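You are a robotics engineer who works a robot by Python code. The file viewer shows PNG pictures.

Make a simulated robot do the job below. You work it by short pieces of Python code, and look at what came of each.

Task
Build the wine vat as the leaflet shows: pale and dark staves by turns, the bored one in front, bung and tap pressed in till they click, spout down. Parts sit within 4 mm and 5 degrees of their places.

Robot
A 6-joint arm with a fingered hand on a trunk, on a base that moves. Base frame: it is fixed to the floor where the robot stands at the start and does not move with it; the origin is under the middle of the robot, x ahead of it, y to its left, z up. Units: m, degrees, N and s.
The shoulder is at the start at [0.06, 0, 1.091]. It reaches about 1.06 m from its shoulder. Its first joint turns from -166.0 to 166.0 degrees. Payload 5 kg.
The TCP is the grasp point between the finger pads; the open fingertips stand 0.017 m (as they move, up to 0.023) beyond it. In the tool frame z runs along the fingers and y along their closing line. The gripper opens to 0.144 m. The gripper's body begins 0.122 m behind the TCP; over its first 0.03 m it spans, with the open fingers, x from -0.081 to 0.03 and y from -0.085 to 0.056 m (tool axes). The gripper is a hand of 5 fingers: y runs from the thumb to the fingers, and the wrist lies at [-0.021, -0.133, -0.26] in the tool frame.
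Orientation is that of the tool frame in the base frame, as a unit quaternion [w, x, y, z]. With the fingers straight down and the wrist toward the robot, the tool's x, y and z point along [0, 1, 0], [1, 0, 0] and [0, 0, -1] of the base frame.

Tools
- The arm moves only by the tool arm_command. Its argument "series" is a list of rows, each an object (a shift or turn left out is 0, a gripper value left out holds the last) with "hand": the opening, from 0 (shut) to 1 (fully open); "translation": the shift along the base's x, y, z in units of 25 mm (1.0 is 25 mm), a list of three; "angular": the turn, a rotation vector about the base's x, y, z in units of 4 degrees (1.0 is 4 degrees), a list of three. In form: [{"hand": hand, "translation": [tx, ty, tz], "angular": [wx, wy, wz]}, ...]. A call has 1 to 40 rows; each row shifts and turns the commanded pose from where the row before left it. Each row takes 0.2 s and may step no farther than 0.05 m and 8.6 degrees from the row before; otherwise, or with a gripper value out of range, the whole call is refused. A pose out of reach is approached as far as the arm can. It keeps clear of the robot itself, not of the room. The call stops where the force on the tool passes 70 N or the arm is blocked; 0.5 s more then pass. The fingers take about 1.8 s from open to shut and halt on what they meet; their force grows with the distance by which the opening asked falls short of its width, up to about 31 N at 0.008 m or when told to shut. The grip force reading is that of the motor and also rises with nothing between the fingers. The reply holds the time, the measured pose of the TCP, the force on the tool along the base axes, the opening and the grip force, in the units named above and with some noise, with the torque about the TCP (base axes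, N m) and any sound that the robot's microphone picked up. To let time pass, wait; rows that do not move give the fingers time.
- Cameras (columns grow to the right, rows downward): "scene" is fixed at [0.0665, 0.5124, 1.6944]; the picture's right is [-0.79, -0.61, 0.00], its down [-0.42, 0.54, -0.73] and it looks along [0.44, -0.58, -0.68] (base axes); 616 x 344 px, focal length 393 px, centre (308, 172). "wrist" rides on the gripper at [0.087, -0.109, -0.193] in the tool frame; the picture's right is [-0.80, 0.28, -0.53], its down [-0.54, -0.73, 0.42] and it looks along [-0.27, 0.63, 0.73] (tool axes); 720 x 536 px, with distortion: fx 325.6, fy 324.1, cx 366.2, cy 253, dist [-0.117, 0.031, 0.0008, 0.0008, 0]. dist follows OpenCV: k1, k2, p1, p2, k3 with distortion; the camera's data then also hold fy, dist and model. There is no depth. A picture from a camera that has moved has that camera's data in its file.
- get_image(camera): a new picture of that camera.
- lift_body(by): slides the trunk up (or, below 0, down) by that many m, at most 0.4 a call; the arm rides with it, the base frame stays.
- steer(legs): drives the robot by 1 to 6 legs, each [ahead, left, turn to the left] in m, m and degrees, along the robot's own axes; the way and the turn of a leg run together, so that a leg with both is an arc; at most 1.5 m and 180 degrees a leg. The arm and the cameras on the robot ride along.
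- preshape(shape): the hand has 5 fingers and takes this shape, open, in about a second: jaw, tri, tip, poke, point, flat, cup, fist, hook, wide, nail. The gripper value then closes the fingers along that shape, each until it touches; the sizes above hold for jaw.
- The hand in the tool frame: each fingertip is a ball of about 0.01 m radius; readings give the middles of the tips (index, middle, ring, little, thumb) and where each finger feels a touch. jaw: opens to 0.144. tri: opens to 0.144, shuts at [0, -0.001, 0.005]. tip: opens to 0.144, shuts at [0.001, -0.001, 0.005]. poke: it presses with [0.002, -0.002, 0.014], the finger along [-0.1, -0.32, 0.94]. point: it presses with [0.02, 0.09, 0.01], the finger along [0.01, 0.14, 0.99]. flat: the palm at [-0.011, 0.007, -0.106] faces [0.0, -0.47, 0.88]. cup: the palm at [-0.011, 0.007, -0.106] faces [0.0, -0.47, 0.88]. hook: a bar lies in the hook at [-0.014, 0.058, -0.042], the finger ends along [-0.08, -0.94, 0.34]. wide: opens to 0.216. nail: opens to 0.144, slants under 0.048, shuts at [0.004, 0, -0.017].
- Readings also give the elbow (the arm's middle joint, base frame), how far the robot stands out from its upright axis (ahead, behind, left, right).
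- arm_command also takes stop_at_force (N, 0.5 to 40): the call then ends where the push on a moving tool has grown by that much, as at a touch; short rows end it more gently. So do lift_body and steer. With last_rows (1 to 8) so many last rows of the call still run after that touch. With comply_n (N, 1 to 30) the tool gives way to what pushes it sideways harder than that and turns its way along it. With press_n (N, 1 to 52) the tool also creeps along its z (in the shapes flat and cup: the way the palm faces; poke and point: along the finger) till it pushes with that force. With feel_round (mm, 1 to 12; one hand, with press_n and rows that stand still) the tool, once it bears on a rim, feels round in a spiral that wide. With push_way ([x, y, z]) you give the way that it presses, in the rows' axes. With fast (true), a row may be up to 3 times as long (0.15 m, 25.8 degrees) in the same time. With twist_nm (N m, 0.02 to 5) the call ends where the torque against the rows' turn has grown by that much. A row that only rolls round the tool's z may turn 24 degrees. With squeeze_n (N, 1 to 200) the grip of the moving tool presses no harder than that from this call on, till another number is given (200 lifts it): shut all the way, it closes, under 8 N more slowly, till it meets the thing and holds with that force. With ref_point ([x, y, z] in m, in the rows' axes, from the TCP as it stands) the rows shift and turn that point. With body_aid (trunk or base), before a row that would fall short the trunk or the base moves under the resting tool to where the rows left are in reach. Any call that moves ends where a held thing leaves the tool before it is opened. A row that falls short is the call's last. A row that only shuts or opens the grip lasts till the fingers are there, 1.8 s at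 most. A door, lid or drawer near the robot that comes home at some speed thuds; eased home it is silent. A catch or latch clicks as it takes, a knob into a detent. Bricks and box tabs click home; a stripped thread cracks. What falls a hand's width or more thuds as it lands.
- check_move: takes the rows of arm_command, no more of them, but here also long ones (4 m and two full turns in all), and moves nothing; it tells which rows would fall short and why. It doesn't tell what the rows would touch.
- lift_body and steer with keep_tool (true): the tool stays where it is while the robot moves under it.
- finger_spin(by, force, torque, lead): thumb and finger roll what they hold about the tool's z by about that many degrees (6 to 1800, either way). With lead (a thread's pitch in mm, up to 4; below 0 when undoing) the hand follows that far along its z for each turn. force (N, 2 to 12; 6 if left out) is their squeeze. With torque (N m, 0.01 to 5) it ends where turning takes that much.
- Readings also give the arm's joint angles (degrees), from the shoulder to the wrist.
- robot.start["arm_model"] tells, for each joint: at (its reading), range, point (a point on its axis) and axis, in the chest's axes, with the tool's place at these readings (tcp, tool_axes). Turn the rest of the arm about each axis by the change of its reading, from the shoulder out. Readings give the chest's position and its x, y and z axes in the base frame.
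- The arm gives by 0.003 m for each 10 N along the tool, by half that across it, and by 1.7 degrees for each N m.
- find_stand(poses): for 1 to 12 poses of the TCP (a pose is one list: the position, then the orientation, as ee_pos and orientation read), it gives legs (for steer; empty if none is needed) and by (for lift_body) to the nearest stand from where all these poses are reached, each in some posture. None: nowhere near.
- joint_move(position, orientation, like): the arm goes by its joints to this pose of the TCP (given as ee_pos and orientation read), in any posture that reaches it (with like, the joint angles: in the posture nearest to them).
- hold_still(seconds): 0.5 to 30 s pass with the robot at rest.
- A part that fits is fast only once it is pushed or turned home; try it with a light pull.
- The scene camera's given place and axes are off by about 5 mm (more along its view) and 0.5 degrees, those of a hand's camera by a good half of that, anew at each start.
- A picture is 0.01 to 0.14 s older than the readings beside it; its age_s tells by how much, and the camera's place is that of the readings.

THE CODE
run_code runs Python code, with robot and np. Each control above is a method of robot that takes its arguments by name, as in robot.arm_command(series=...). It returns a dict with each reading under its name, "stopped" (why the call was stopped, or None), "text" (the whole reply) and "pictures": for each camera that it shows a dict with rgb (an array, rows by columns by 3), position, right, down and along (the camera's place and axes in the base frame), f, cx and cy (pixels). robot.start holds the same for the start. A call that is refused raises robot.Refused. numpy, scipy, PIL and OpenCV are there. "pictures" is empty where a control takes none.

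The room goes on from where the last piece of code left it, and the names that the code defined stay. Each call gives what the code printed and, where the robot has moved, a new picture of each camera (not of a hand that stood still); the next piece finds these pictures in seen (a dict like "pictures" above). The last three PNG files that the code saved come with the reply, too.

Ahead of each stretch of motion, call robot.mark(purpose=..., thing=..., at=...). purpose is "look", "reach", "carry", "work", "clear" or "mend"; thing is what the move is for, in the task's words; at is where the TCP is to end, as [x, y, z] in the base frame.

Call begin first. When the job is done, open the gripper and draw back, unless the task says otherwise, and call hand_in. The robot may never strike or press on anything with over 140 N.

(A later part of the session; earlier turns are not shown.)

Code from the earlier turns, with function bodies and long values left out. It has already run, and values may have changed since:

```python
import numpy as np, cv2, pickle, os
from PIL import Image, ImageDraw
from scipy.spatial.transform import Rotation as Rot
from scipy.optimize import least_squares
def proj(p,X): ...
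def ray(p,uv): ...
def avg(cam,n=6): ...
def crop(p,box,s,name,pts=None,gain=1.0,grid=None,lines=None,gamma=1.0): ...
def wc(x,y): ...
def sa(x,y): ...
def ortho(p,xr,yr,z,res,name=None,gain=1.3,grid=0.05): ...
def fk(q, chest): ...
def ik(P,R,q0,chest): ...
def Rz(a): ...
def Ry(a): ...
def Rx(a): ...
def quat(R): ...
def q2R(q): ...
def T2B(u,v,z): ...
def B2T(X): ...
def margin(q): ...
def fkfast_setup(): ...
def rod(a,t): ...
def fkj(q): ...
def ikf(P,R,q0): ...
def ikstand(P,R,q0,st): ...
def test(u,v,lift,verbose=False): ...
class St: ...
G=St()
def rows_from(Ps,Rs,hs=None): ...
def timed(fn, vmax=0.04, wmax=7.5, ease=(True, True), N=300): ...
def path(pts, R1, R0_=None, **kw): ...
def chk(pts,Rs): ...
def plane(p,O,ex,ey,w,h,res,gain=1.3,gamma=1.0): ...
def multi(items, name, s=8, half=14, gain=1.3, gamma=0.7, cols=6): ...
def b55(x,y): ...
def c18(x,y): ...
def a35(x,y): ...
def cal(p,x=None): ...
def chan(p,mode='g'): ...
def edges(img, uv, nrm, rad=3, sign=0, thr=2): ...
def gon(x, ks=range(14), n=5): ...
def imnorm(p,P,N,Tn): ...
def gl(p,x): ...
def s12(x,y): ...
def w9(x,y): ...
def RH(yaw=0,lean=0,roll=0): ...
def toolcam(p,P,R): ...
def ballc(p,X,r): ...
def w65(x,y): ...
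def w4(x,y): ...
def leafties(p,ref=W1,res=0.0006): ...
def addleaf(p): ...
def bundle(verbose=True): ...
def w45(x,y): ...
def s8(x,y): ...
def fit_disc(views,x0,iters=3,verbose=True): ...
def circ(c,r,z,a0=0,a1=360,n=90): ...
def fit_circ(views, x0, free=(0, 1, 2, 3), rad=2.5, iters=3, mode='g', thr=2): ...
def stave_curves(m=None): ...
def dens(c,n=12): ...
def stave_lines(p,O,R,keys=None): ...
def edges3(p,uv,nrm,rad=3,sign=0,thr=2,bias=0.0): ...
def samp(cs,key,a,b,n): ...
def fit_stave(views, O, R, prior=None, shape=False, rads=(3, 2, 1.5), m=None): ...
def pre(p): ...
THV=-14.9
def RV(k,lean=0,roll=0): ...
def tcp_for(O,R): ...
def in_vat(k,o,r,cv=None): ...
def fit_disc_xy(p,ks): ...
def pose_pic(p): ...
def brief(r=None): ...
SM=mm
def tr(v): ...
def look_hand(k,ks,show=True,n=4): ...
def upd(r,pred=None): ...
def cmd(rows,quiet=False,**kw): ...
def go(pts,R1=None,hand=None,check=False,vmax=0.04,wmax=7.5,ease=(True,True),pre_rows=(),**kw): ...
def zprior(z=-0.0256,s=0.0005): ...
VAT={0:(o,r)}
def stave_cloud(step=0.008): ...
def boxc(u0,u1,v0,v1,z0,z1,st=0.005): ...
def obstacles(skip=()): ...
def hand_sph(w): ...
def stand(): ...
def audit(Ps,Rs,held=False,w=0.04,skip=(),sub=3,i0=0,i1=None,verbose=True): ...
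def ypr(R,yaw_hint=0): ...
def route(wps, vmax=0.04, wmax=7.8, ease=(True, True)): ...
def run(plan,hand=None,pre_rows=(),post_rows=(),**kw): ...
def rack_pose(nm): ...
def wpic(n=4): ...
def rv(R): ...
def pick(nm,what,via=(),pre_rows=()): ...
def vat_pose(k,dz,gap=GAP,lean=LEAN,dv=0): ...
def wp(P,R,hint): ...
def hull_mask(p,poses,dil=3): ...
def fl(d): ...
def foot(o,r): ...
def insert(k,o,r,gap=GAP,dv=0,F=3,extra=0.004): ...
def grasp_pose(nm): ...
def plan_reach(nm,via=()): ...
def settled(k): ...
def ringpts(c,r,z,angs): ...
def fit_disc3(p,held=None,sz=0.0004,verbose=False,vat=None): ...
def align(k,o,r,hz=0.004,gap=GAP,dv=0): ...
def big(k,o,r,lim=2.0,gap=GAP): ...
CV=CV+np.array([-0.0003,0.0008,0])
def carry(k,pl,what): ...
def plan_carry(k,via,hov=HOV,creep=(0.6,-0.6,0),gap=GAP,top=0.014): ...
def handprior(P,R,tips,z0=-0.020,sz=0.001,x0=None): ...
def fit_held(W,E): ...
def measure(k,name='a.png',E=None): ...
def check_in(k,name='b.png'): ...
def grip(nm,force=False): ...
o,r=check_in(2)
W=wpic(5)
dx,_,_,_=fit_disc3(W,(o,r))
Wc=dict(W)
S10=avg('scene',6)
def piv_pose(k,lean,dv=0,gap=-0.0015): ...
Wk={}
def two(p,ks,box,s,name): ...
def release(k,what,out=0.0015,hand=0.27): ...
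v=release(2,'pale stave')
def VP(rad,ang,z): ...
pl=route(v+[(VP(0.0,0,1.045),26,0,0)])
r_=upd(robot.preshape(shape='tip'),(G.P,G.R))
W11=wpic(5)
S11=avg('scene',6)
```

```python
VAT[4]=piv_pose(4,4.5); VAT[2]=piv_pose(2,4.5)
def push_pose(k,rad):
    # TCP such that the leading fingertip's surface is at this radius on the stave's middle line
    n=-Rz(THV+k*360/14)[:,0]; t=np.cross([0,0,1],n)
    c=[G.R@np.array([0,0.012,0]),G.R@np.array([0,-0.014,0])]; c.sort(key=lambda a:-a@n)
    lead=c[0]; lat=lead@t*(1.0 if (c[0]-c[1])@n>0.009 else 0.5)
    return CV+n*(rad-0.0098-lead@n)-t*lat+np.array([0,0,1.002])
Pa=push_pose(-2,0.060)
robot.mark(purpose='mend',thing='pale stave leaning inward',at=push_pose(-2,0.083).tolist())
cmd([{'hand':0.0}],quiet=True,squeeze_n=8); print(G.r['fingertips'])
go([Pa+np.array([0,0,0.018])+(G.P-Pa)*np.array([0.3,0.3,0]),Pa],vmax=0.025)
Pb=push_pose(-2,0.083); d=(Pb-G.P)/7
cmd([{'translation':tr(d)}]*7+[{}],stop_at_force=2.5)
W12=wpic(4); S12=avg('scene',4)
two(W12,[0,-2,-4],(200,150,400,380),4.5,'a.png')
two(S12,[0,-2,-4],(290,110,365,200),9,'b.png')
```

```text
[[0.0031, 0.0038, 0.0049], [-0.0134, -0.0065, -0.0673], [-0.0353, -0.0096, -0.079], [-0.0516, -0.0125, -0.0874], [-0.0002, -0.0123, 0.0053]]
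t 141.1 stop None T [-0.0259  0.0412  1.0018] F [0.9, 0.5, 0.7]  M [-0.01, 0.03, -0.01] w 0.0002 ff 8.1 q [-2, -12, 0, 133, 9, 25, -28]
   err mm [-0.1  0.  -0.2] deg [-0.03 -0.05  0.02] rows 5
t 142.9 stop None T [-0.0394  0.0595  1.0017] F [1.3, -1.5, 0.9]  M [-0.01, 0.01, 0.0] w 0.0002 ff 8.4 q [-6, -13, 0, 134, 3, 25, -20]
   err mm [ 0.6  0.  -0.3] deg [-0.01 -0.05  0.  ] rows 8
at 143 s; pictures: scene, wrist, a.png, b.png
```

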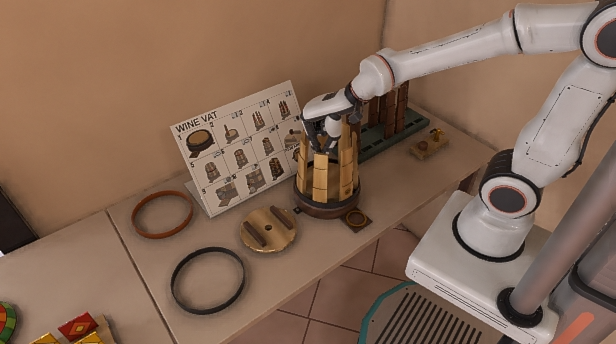

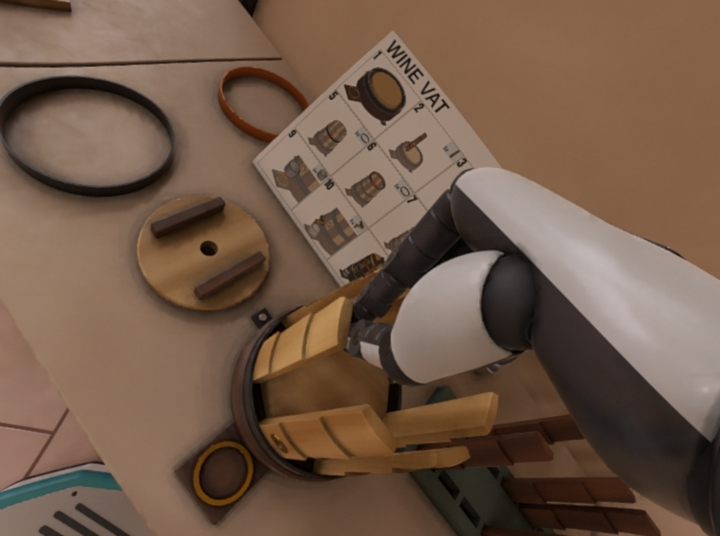

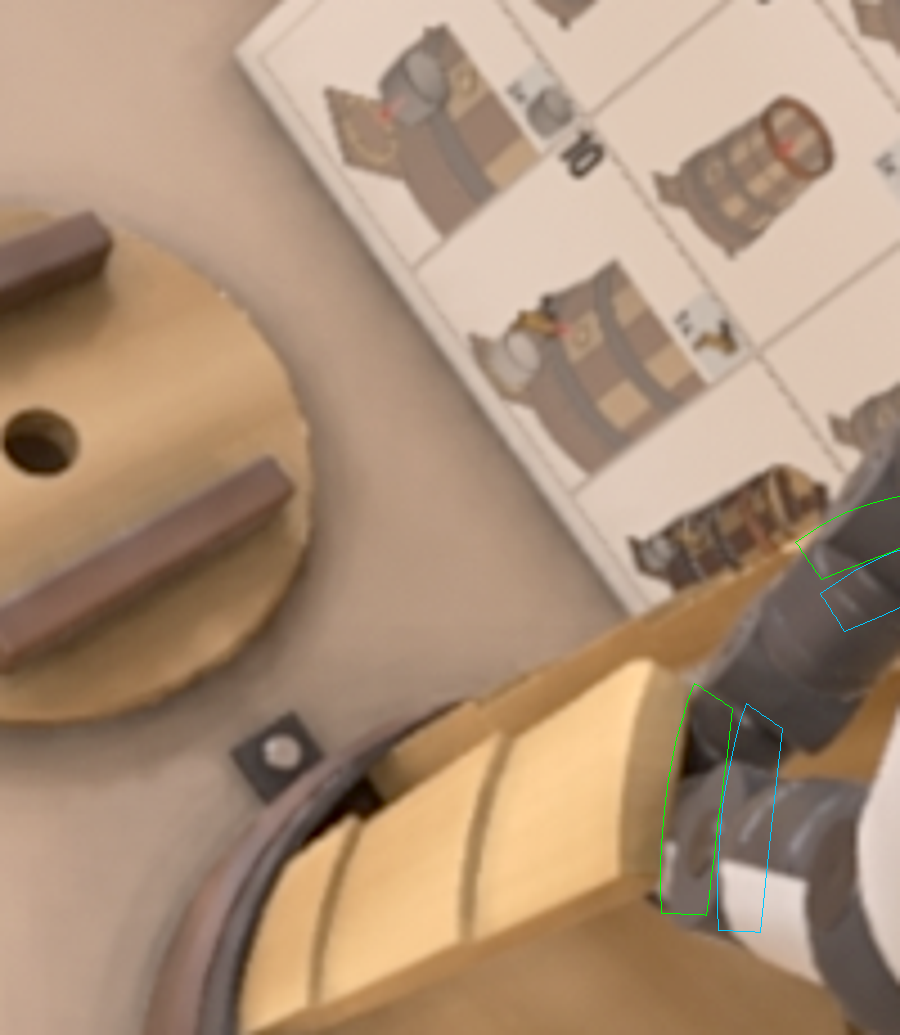

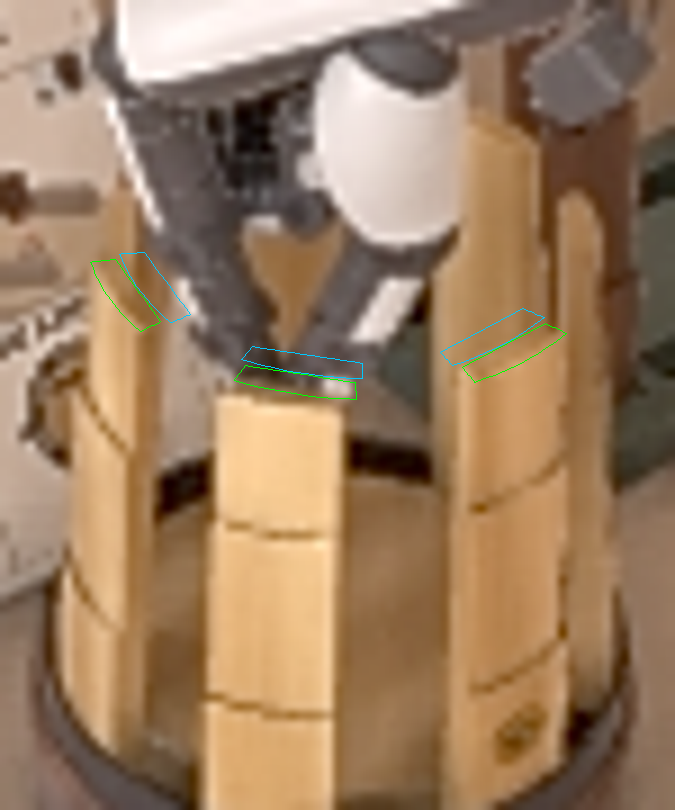

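```python
Pa=push_pose(-2,0.066); Pn=push_pose(-6,0.060)
robot.mark(purpose='mend',thing='pale stave leaning inward',at=push_pose(-6,0.083).tolist())
d=(Pa-G.P)/4; d2=(Pn-Pa)
cmd([{'translation':tr(d)}]*4+[{'translation':tr(d2*f)} for f in (0.25,0.35,0.27,0.13)])
W13=wpic(4); S13=avg('scene',4)
two(W13,[0,-2,-4],(180,170,400,420),4.5,'a.png')
```

```text
t 145.2 stop None T [0.0319 0.0165 1.0022] F [-0.1, 0.2, -0.8]  M [0.04, 0.04, -0.02] w 0.0002 ff 8.6 q [4, -3, 0, 125, 17, 28, -41]
   err mm [-0.7  0.4  0.2] deg [0.05 0.1  0.06] rows 8
at 145 s; pictures: scene, wrist, a.png
```

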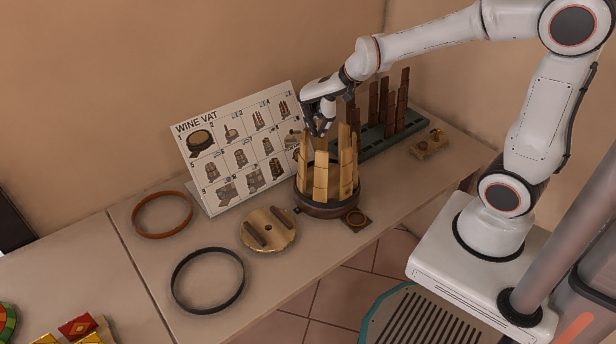

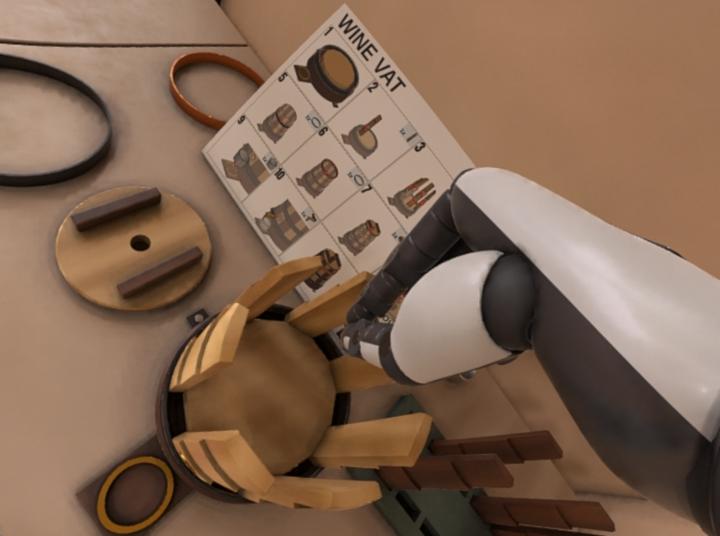

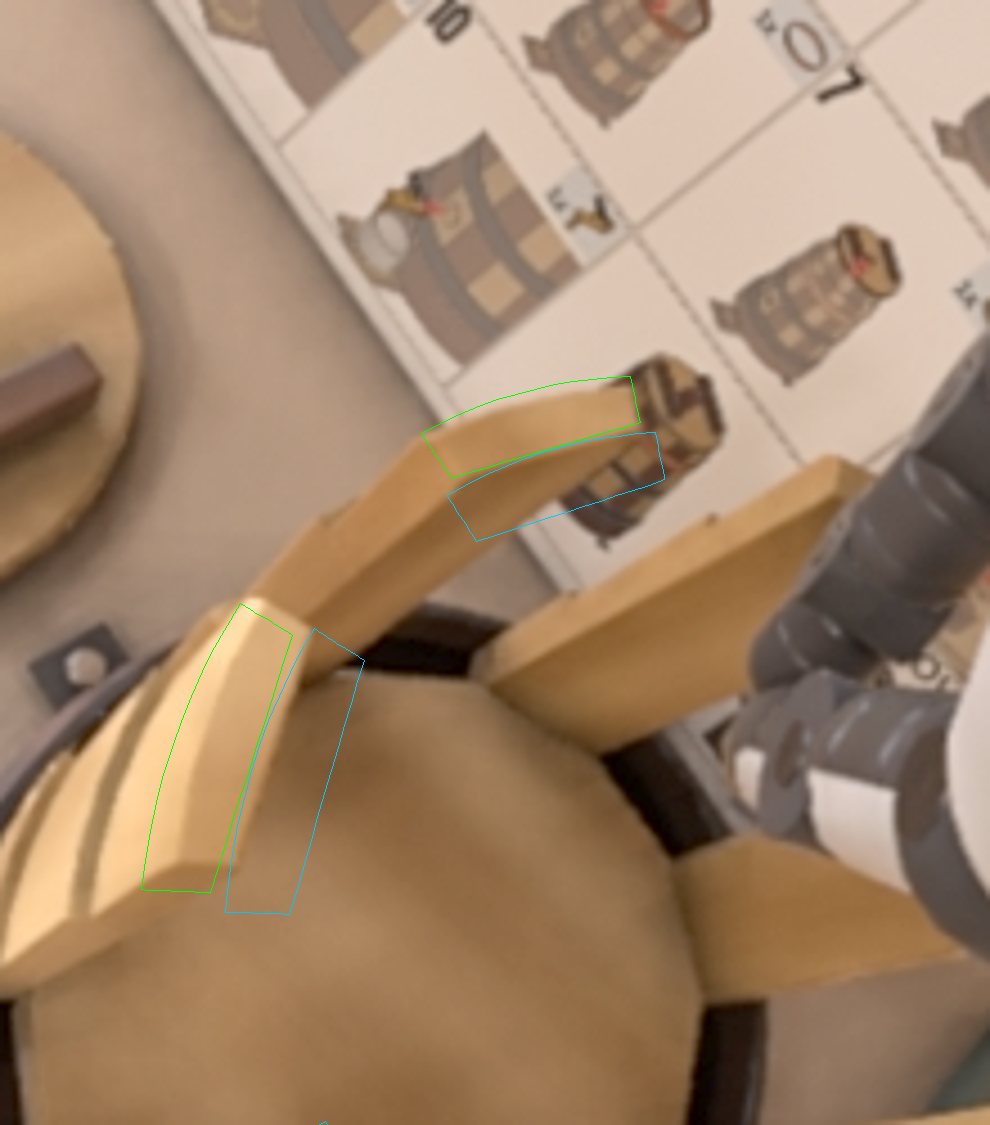

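```python
two(W13,[0,2,4,-8,-6],(160,260,460,530),4.5,'a.png')
# hoops and lid, from pictures already taken
def hoopfit(c0,r0,z,views):
    return fit_circ([(cal0,a0,a1,sg) for cal0,a0,a1,sg in views],[c0[0],c0[1],z,r0],rad=4)
crop(W13,(0,30,300,200),5,'b.png',gain=1.3,gamma=0.7,grid=20)
```

```text
at 145 s; pictures: a.png, b.png
```

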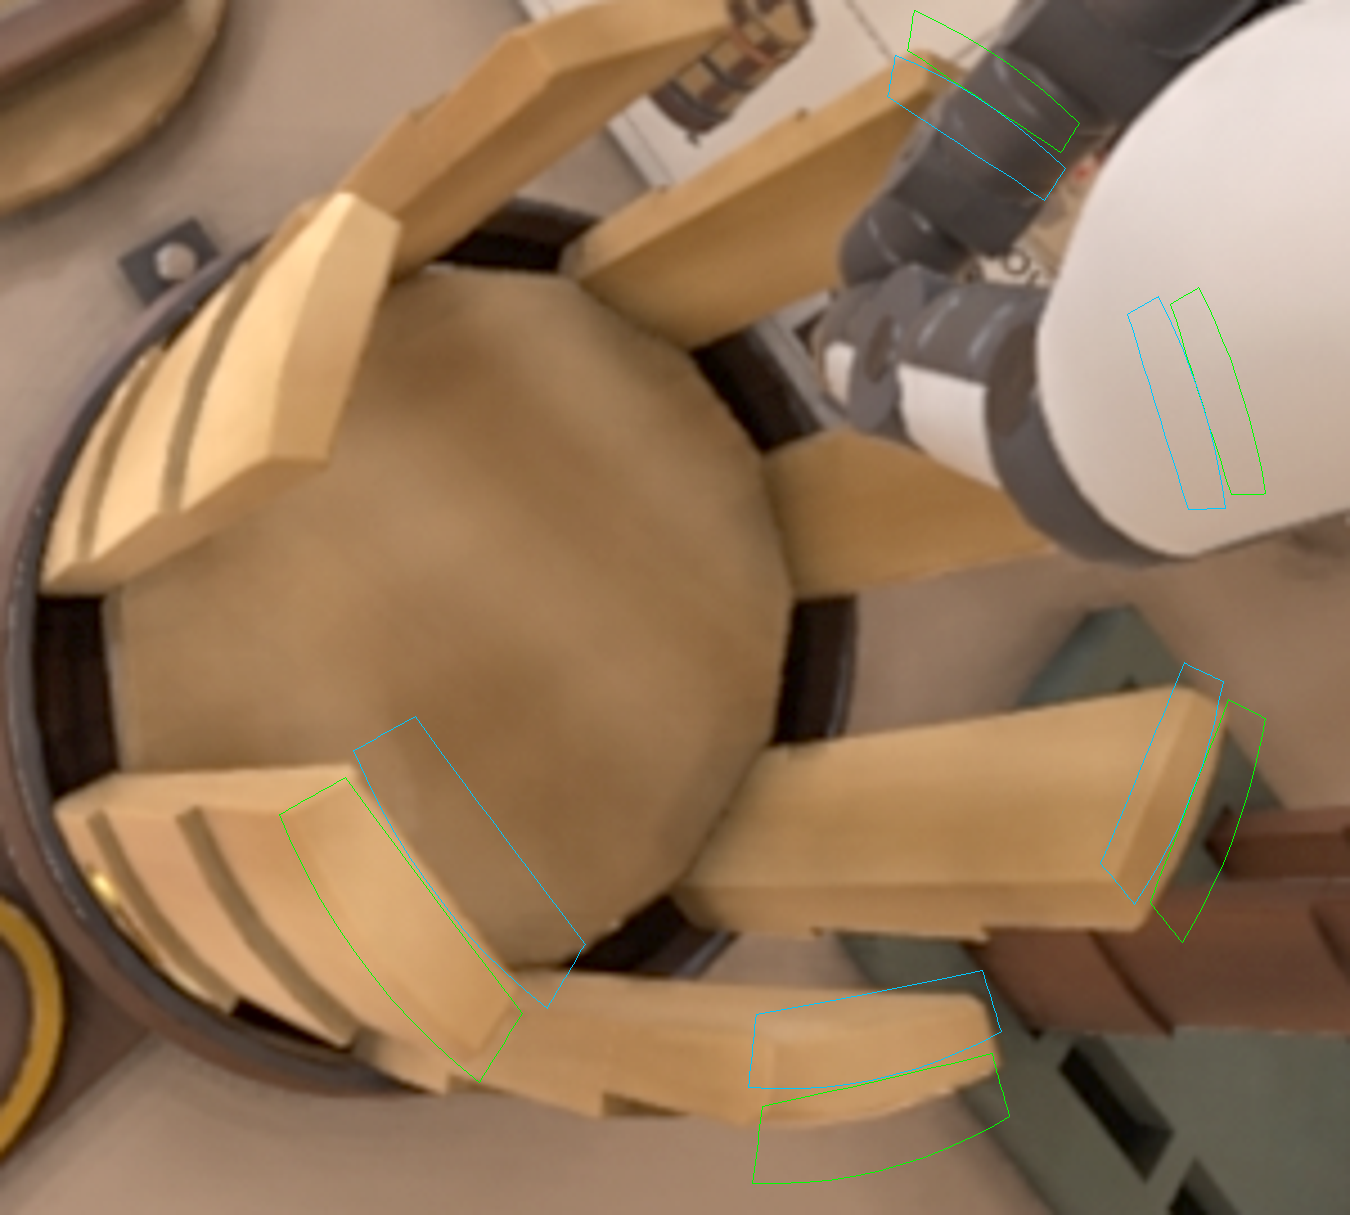

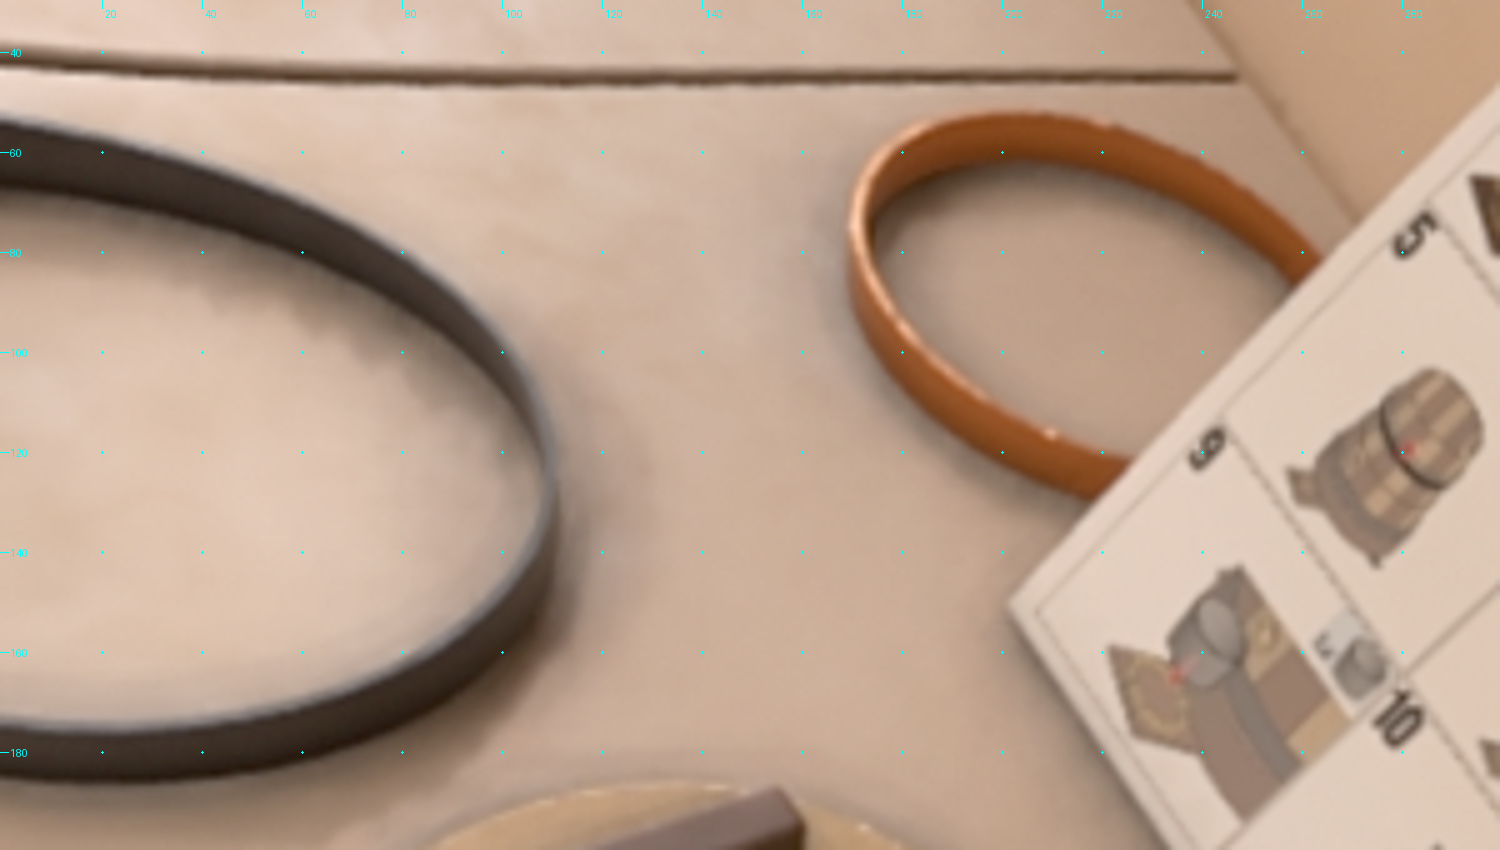

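```python
VAT[-2]=piv_pose(-2,2.8,dv=0.0015)
def push_pose(k,rad):
    n=-Rz(THV+k*360/14)[:,0]; t=np.cross([0,0,1],n)
    c=[G.R@np.array([0.002,0.010,0]),G.R@np.array([0,-0.018,0])]; c.sort(key=lambda a:-a@n)
    lead=c[0]; lat=lead@t if (c[0]-c[1])@n>0.009 else (0.75*lead+0.25*c[1])@t
    return CV+n*(rad-0.0098-lead@n)-t*lat+np.array([0,0,1.002])
def push(k,nxt=None,rad=0.0835):
    robot.mark(purpose='mend',thing='pale stave leaning inward',at=push_pose(k,rad).tolist())
    d=(push_pose(k,rad)-G.P)/7
    r=cmd([{'translation':tr(d)}]*7+[{}],stop_at_force=2.5,quiet=True); print(k,(r['stopped'] or '')[:18],r['contact_force'],((G.P-push_pose(k,rad))*1e3).round(1))
    Pa=push_pose(k,0.066); d=(Pa-G.P)/4; rows=[{'translation':tr(d)}]*4
    if nxt is not None: d2=nxt-Pa; rows+=[{'translation':tr(d2*f)} for f in (0.25,0.35,0.27,0.13)]
    cmd(rows,quiet=True); VAT[k]=piv_pose(k,2.6)
push(-6,push_pose(4,0.060)); push(4,push_pose(2,0.060)); push(2,VP(0.01,-60,1.035))
W14=wpic(4); S14=avg('scene',5)
two(W14,list(VAT),(160,220,460,520),4,'a.png')
two(S14,list(VAT),(290,110,365,160),12,'b.png')
```

```text
-6  [-0.1, 0.3, 0.4] [-0.1 -0.3 -0.1]
4  [0.0, 1.6, -0.4] [ 0.1  0.4 -0.4]
2  [0.8, 0.5, 0.7] [ 0.4  0.4 -0.3]
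at 157 s; pictures: scene, wrist, a.png, b.png
```

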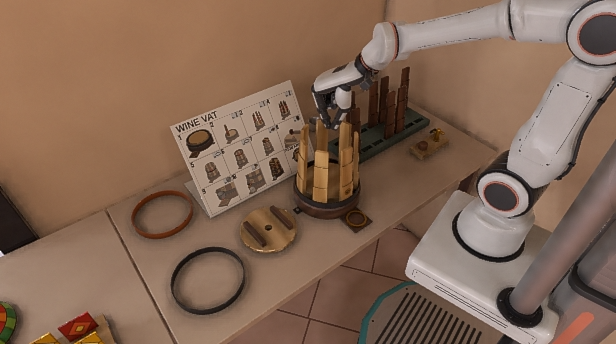

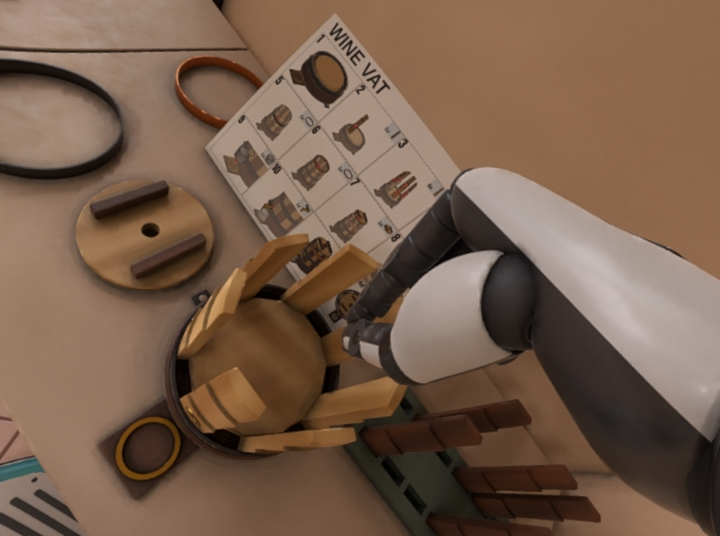

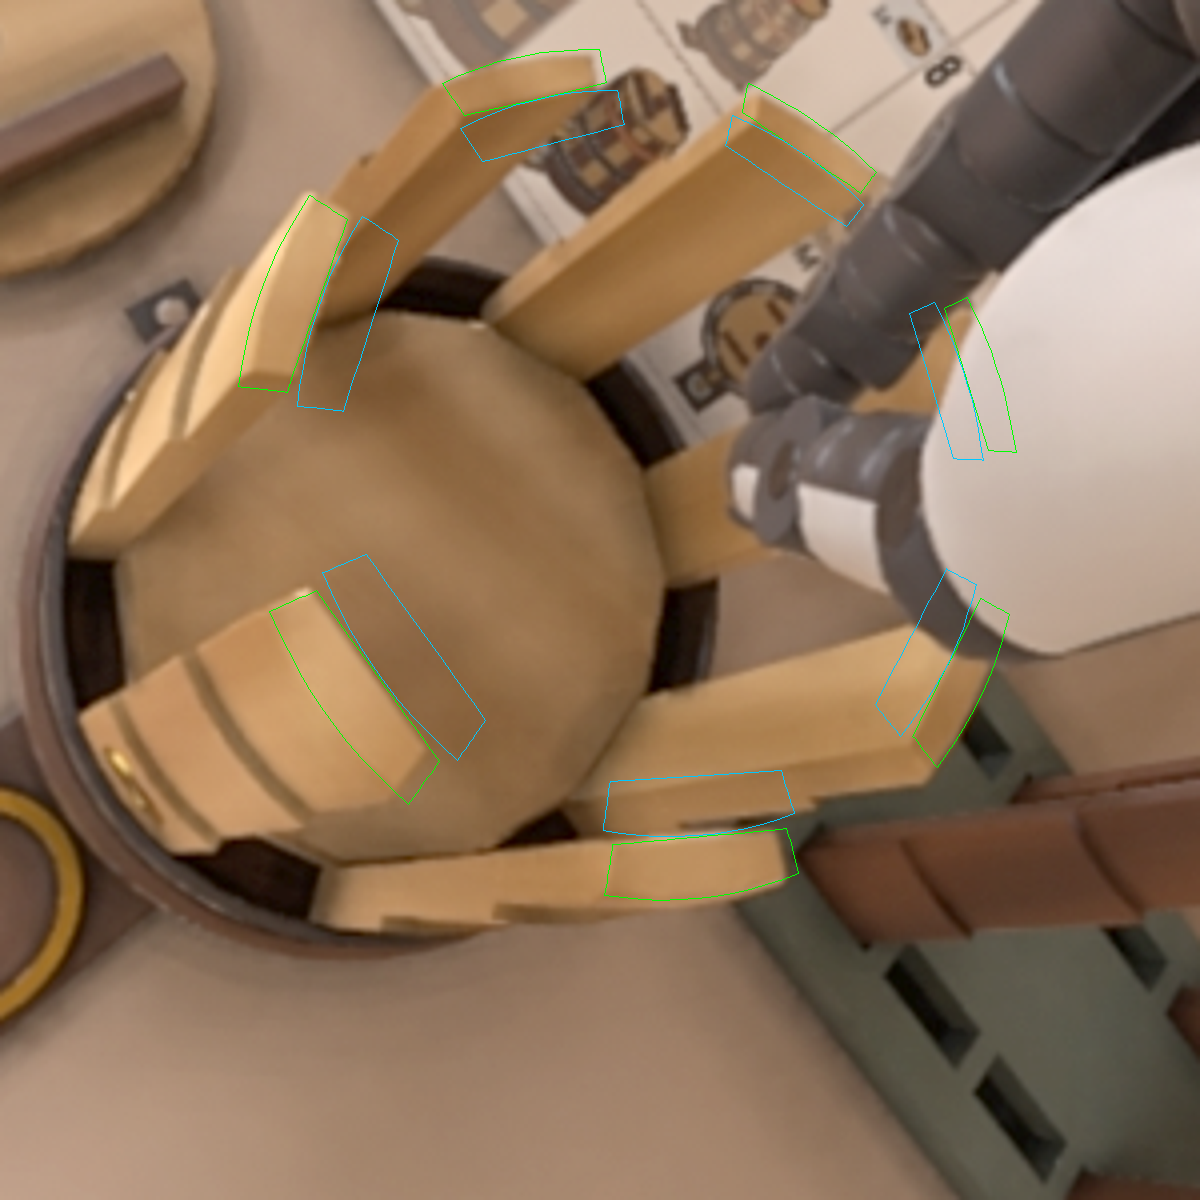

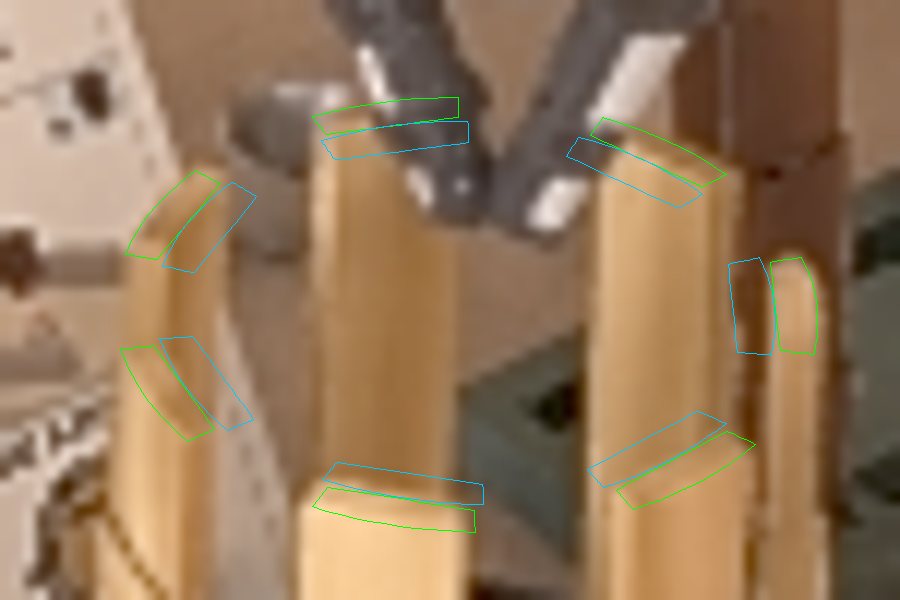

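```python
from scipy.spatial import ConvexHull
def stave_pieces():
    cs=stave_curves(); s=[0,SM['s2'],SM['s1'],SM['L']]; out=[]
    for i in range(3):
        P=np.r_[cs['u%d'%i],cs['d%d'%i],[[sg*(SM['w0']+SM['kw']*z),0,z] for sg in (1,-1) for z in s[i:i+2]]]
        out.append(np.unique(ConvexHull(P).equations.round(6),axis=0))
    return out
PIECES=stave_pieces()
def occluded(c,X,poses,shrink=0.0006,back=0.002):
    D=X-c; Ln=np.linalg.norm(D,axis=1); occ=np.zeros(len(X),bool)
    for o,r in poses:
        cl=(c-o)@r; Dl=(D/Ln[:,None])@r
        for E in PIECES:
            num=-(E[:,:3]@cl+E[:,3]+shrink); den=Dl@E[:,:3].T
            with np.errstate(divide='ignore',invalid='ignore'): t=num[None]/den
            t0=np.where(den<0,t,-1e9).max(1); t1=np.where(den>0,t,1e9).min(1)
            occ|=(t0<t1)&(t0<Ln-back)
    return occ
HM3=np.zeros((536,720),np.uint8)
cv2.fillPoly(HM3,[np.array([(338,315),(352,285),(385,245),(450,165),(560,160),(720,240),(720,536),(640,536),(520,370),(420,395),(385,385),(345,365),(335,345)])],1)
ALLK=['topI','u0','eTL','eTR','IL','IR','d0','u1','d1','u2','OL0','OL1','OL2','OR0','OR1','OR2']
def fit_standing(k,pics,poses,x0=None,hm=HM3,verbose=True):
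    # x: lean, dv, roll, yaw
    def mk(x):
        o,r=piv_pose(k,x[0],dv=x[1]*1e-3); f=foot(o,r); Q=Rz(THV+k*360/14)
        M=Q@Rot.from_rotvec(np.radians([x[2],0,x[3]])).as_matrix()@Q.T; return f+M@(o-f),M@r
    x=np.array([2.3,1.0,0,0.]) if x0 is None else np.array(x0,float); cs=stave_curves()
    for rad in (3,2,1.5):
        o,r=mk(x); obs=[]; others=[v for j,v in poses.items() if j!=k]
        for p in pics:
            q=cal(p); c=q['position']
            for key in ALLK:
                n=2 if key[0]=='e' else 10 if key[0]=='I' else 5
                P,Tn=samp(cs,key,0.15 if key[0]!='I' else 0.04,0.85 if key not in('OL2','OR2') else 0.5,n); X=o+P@r.T
                if ((X-c)@q['along']).min()<0.05: continue
                uv,nn=imnorm(q,X,np.tile(-r[:,1],(n,1)),Tn@r.T)
                vis=~occluded(c,X,others,shrink=-0.002)&~occluded(c,X,[(o,r)])
                if key[0] in 'IO':   # long edges only as silhouettes
                    a=np.array([occluded(c,c+ray(q,uv+sg*nn*1.5)*1.0,[(o,r)],shrink=0) for sg in (1,-1)]); vis&=a[0]^a[1]
                sg=-1 if key in('d0','d1') else 1 if key in('u1','u2') else 0
                if sg and (c-o)@r[:,1]>-0.03: continue
                e,ok,g=edges3(p,uv,nn,rad=rad,sign=sg,thr=5); ok&=vis
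                if 'dist' in p: ii=np.clip(uv.round().astype(int),0,[719,535]); ok&=hm[ii[:,1],ii[:,0]]==0
                if ok.any(): obs.append((q,P[ok],e[ok],nn[ok]))
        if not obs: return None
        def f(x):
            o,r=mk(x); return np.concatenate([((proj(q,o+P@r.T)-e)*nn).sum(1) for q,P,e,nn in obs]+[[x[2]/0.15,x[3]/1.5,(x[0]-2.3)/3,x[1]/5]])
        s=least_squares(f,x,loss='soft_l1',f_scale=0.5,max_nfev=10); x=s.x
    if verbose: print('k',k,'lean %.2f dv %.1f roll %.2f yaw %.1f'%tuple(x),'rms %.2f'%np.sqrt(np.mean(s.fun**2)),len(s.fun))
    return mk(x),x
def regd(W,held=None):
    d,rms,n,_=fit_disc3(W,held); q=dict(W); q['position']=W['position']-d[:3]; print('reg',(d[:3]*1e3).round(1),round(rms,2),n); return q
for k in VAT: VAT[k]=piv_pose(k,2.2,dv=0.001)
W14c=regd(W14); DVS={}
for k in list(VAT):
    out=fit_standing(k,[W14c,S14],VAT)
    if out: VAT[k]=out[0]; DVS[k]=out[1][1]
crop(W14,(160,220,460,520),4,'a.png',gain=1.3,gamma=0.7,lines=[l for k in VAT for l in stave_lines(W14c,*VAT[k],keys=('topI','eTL','eTR','u0','IL','IR'))])
```

```text
reg [-0.5  1.2 -0.1] 0.25 24
k 0 lean 2.09 dv 0.9 roll 0.13 yaw 0.2 rms 0.49 96
k -2 lean 2.43 dv 3.4 roll 0.04 yaw 0.9 rms 0.69 81
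k -4 lean 2.31 dv -1.2 roll -0.04 yaw 0.5 rms 0.60 61
k -6 lean 2.15 dv 2.1 roll -0.04 yaw 0.6 rms 0.52 46
k -8 lean 0.08 dv 1.8 roll -0.01 yaw -0.1 rms 0.64 18
k 4 lean 1.71 dv 3.1 roll 0.03 yaw -0.6 rms 0.45 29
k 2 lean 2.17 dv 1.6 roll 0.01 yaw 1.5 rms 0.56 45
at 157 s; pictures: a.png
```

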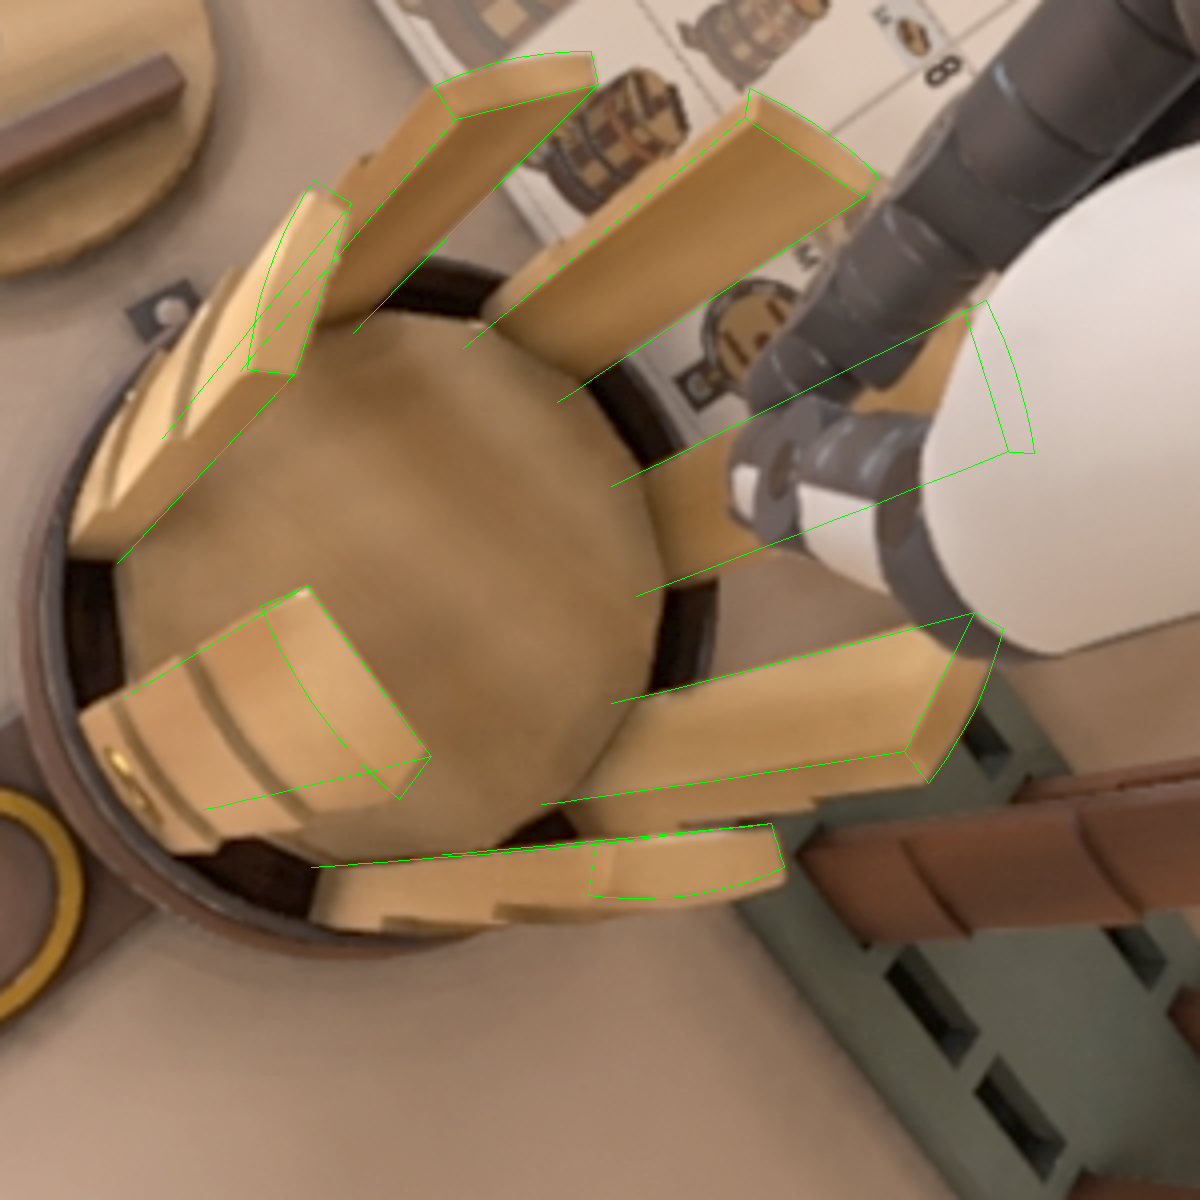

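```python
VAT[-8]=piv_pose(-8,2.3,dv=0.0015); VAT[-2]=piv_pose(-2,2.4,dv=0.0025); VAT[2]=piv_pose(2,2.2,dv=0.001); VAT[4]=piv_pose(4,2.0,dv=0.0028)
DVT={-1:0.0005,-3:-0.0005,-5:-0.0007,-7:0.0007,5:0.0010,3:0.0007,1:-0.0003}
def hand_sph(w):
    h=w/2+0.009
    return np.array([[0.001,h,0.005,0.01],[0,-h-0.003,0.004,0.01],[0.002,h+0.014,-0.02,0.011],[0.005,h*0.6+0.03,-0.05,0.012],[0,-h-0.016,-0.022,0.013],[0,-h*0.5-0.035,-0.07,0.028],[-0.013,-0.005,-0.065,0.012],[-0.04,0,-0.075,0.015],[-0.06,0,-0.08,0.015]])
def handprior(P,R,tips,z0=-0.020,sz=0.001,x0=None):
    tips=np.array(tips)
    def pr(o,r):
        ot=R.T@(o-P); rt=R.T@r
        d=(tips[0]-ot)@rt[:,1]
        return np.r_[(d-0.0072)/0.002,rv(rt)[2]/4,(ot[2]-z0)/sz,[((ot+rt[:,2]*0.025)[0]-x0)/0.0006]*6 if x0 is not None else []]
    return pr
pl=plan_reach('F0',[(T2B(0.04,-0.09,1.04),None)]); audit(pl[0],pl[1])
robot.mark(purpose='reach',thing='dark stave',at=pl[0][-1].tolist())
run(pl,hand=0.27); print(G.r['fingertips'])
W,o,r=grip('F0'); print(G.r['fingertips'])
crop(W,(250,270,410,400),6,'a.png',gain=1.6,gamma=0.7,lines=stave_lines(W,o,r,('d2','eFL','IL','topI','u2','u1','OR2','OR1')))
```

```text
clear: 34 23 19 24 42 39 15 12(h:F0) 12(h:F0)
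margin min 19.7 minJ5 26.0 max dq [3. 5. 0. 4. 5. 4. 8.] end [ 25.   9.   0. 118.   8.  26. -28.]
t 159.2 stop None T [ 0.0871 -0.1893  0.9472] F [1.2, 0.0, 0.1]  M [-0.03, 0.01, -0.01] w 0.0379 ff 0.1 q [25, 9, 0, 118, 8, 26, -29]
   err mm [-0.1  0.   0.1] deg [0.08 0.05 0.03] rows 9
[[0.0002, 0.0306, 0.0067], [-0.0118, -0.0053, -0.0668], [-0.0351, -0.0103, -0.0791], [-0.0524, -0.0118, -0.0876], [0.0002, -0.0303, 0.0054]]
before closing: at pads [1.8 1.3 5.6] rot [-1.38 -0.76  0.86] rms 0.25 47
w 0.0063 ff 20.6 [[0.0006, 0.0057, 0.0065], None, None, None, [0.0007, -0.0072, 0.0037]]
in hand [  1.9   3.3 -19.4] [-0.23 -0.98 -1.12] rms 0.22 45
[[0.0022, 0.011, 0.0066], [-0.0126, -0.0041, -0.0813], [-0.0351, -0.0085, -0.092], [-0.0517, -0.0077, -0.0993], [-0.0001, -0.015, 0.0031]]
at 162 s; pictures: scene, wrist, a.png
```

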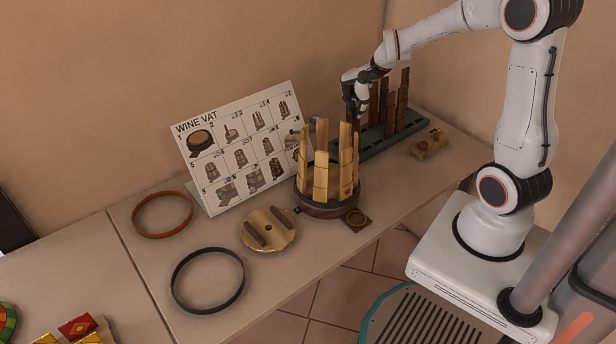

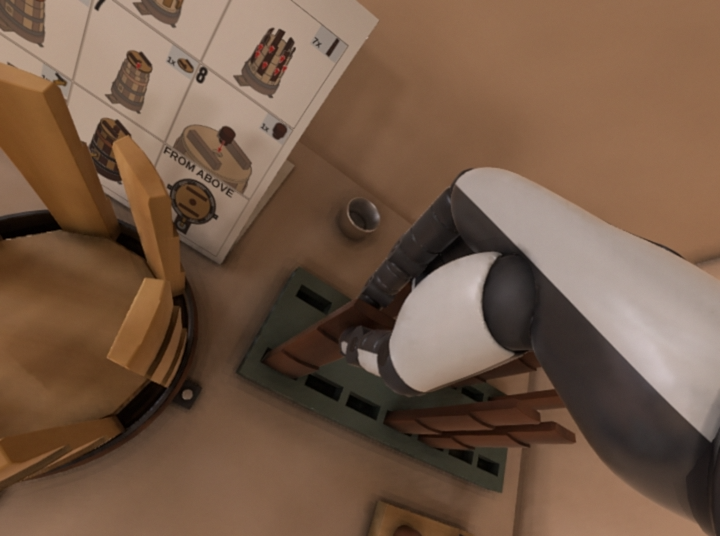

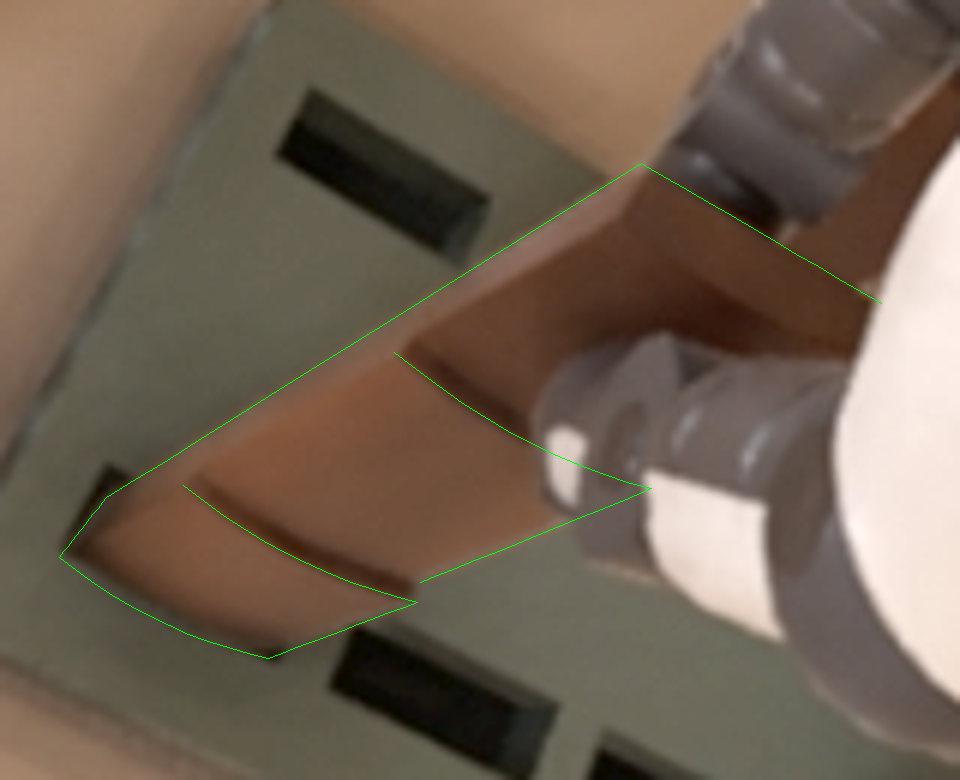

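```python
def plan_dark(k,via,gap=0.017,hov=0.008,creep=(0.5,0,0)):
    up=-(G.R@G.Rt)[:,2]; a=ypr(G.R,G.yaw); sv=G.Rt
    G.Rt=Rot.from_rotvec(np.radians(creep)).as_matrix()@sv
    Ph,Rh=tcp_for(*vat_pose(k,hov,gap=gap,dv=DVT[k],lean=2.0)); P2,_=tcp_for(*vat_pose(k,hov+0.006,gap=gap+0.016,dv=DVT[k],lean=2.0)); G.Rt=sv
    return route([(G.P+up*0.032,)+tuple(a)]+list(via)+[wp(P2,Rh,k*25.7),wp(Ph,Rh,k*25.7)])
pl=plan_dark(3,[(T2B(0.06,-0.18,1.012),12),(T2B(0.01,-0.15,1.028),50)]); a=audit(pl[0],pl[1],held=True,w=0.008)
assert min(x[0] for x in a[3:])>0.003
o,r=carry(3,pl,'dark stave')
crop(G.W,(205,260,405,420),6,'a.png',gain=1.6,gamma=0.55,lines=stave_lines(G.W,o+G.dx,r,('d2','eFL','IL','topI','u2','OR2')))
```

```text
clear: 0(rack) 1(rack) 23 39 47 51 52 48 43 38 30 21 11(k4) 1(k4)
margin min 28.6 minJ5 28.0 max dq [ 2.  4.  0.  1.  7.  5. 15.] end [  26.    3.    0.  115.   17.   78. -127.]
Traceback (most recent call last):
  File "code61", line 8, in <module>
    assert min(x[0] for x in a[3:])>0.003
           ^^^^^^^^^^^^^^^^^^^^^^^^^^^^^^
AssertionError
at 162 s; pictures: none, as the robot has not moved
```

```python
pl=plan_dark(3,[(T2B(0.06,-0.18,1.012),12),(T2B(0.01,-0.15,1.028),50)],gap=0.022); a=audit(pl[0],pl[1],held=True,w=0.008)
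assert min(x[0] for x in a[3:])>0.004
o,r=carry(3,pl,'dark stave')
crop(G.W,(205,260,405,420),6,'a.png',gain=1.6,gamma=0.55,lines=stave_lines(G.W,o+G.dx,r,('d2','eFL','IL','topI','u2','OR2'))+[proj(cal(G.W),circ(CV+G.dx,0.0975,0.826))])
```

```text
clear: 0(rack) 1(rack) 23 39 47 51 51 47 43 39 32 24 14(h:k4) 6(k4)
margin min 28.6 minJ5 28.0 max dq [ 2.  4.  0.  2.  7.  5. 15.] end [  27.    3.    0.  115.   17.   79. -128.]
t 165.0 stop None T [-0.0245 -0.0971  1.0178] F [0.4, 0.4, -0.1]  M [0.04, -0.04, 0.01] w 0.0072 ff 19.3 q [27, 3, 0, 115, 17, 79, -127]
   err mm [-1.1  0.2  0.1] deg [ 0.01  0.   -0.14] rows 14
in hand [  1.8   3.7 -19.6] [ 0.94 -0.85 -1.1 ] rms 0.38 58 | disc [ 0.9 -1.1 -0. ] 0.11 8
{'gap': 23.66, 'side': 3.44, 'footz': 8.4, 'roll': 0.15, 'lean': 2.66, 'yaw': -0.17}
at 165 s; pictures: scene, wrist, a.png
```

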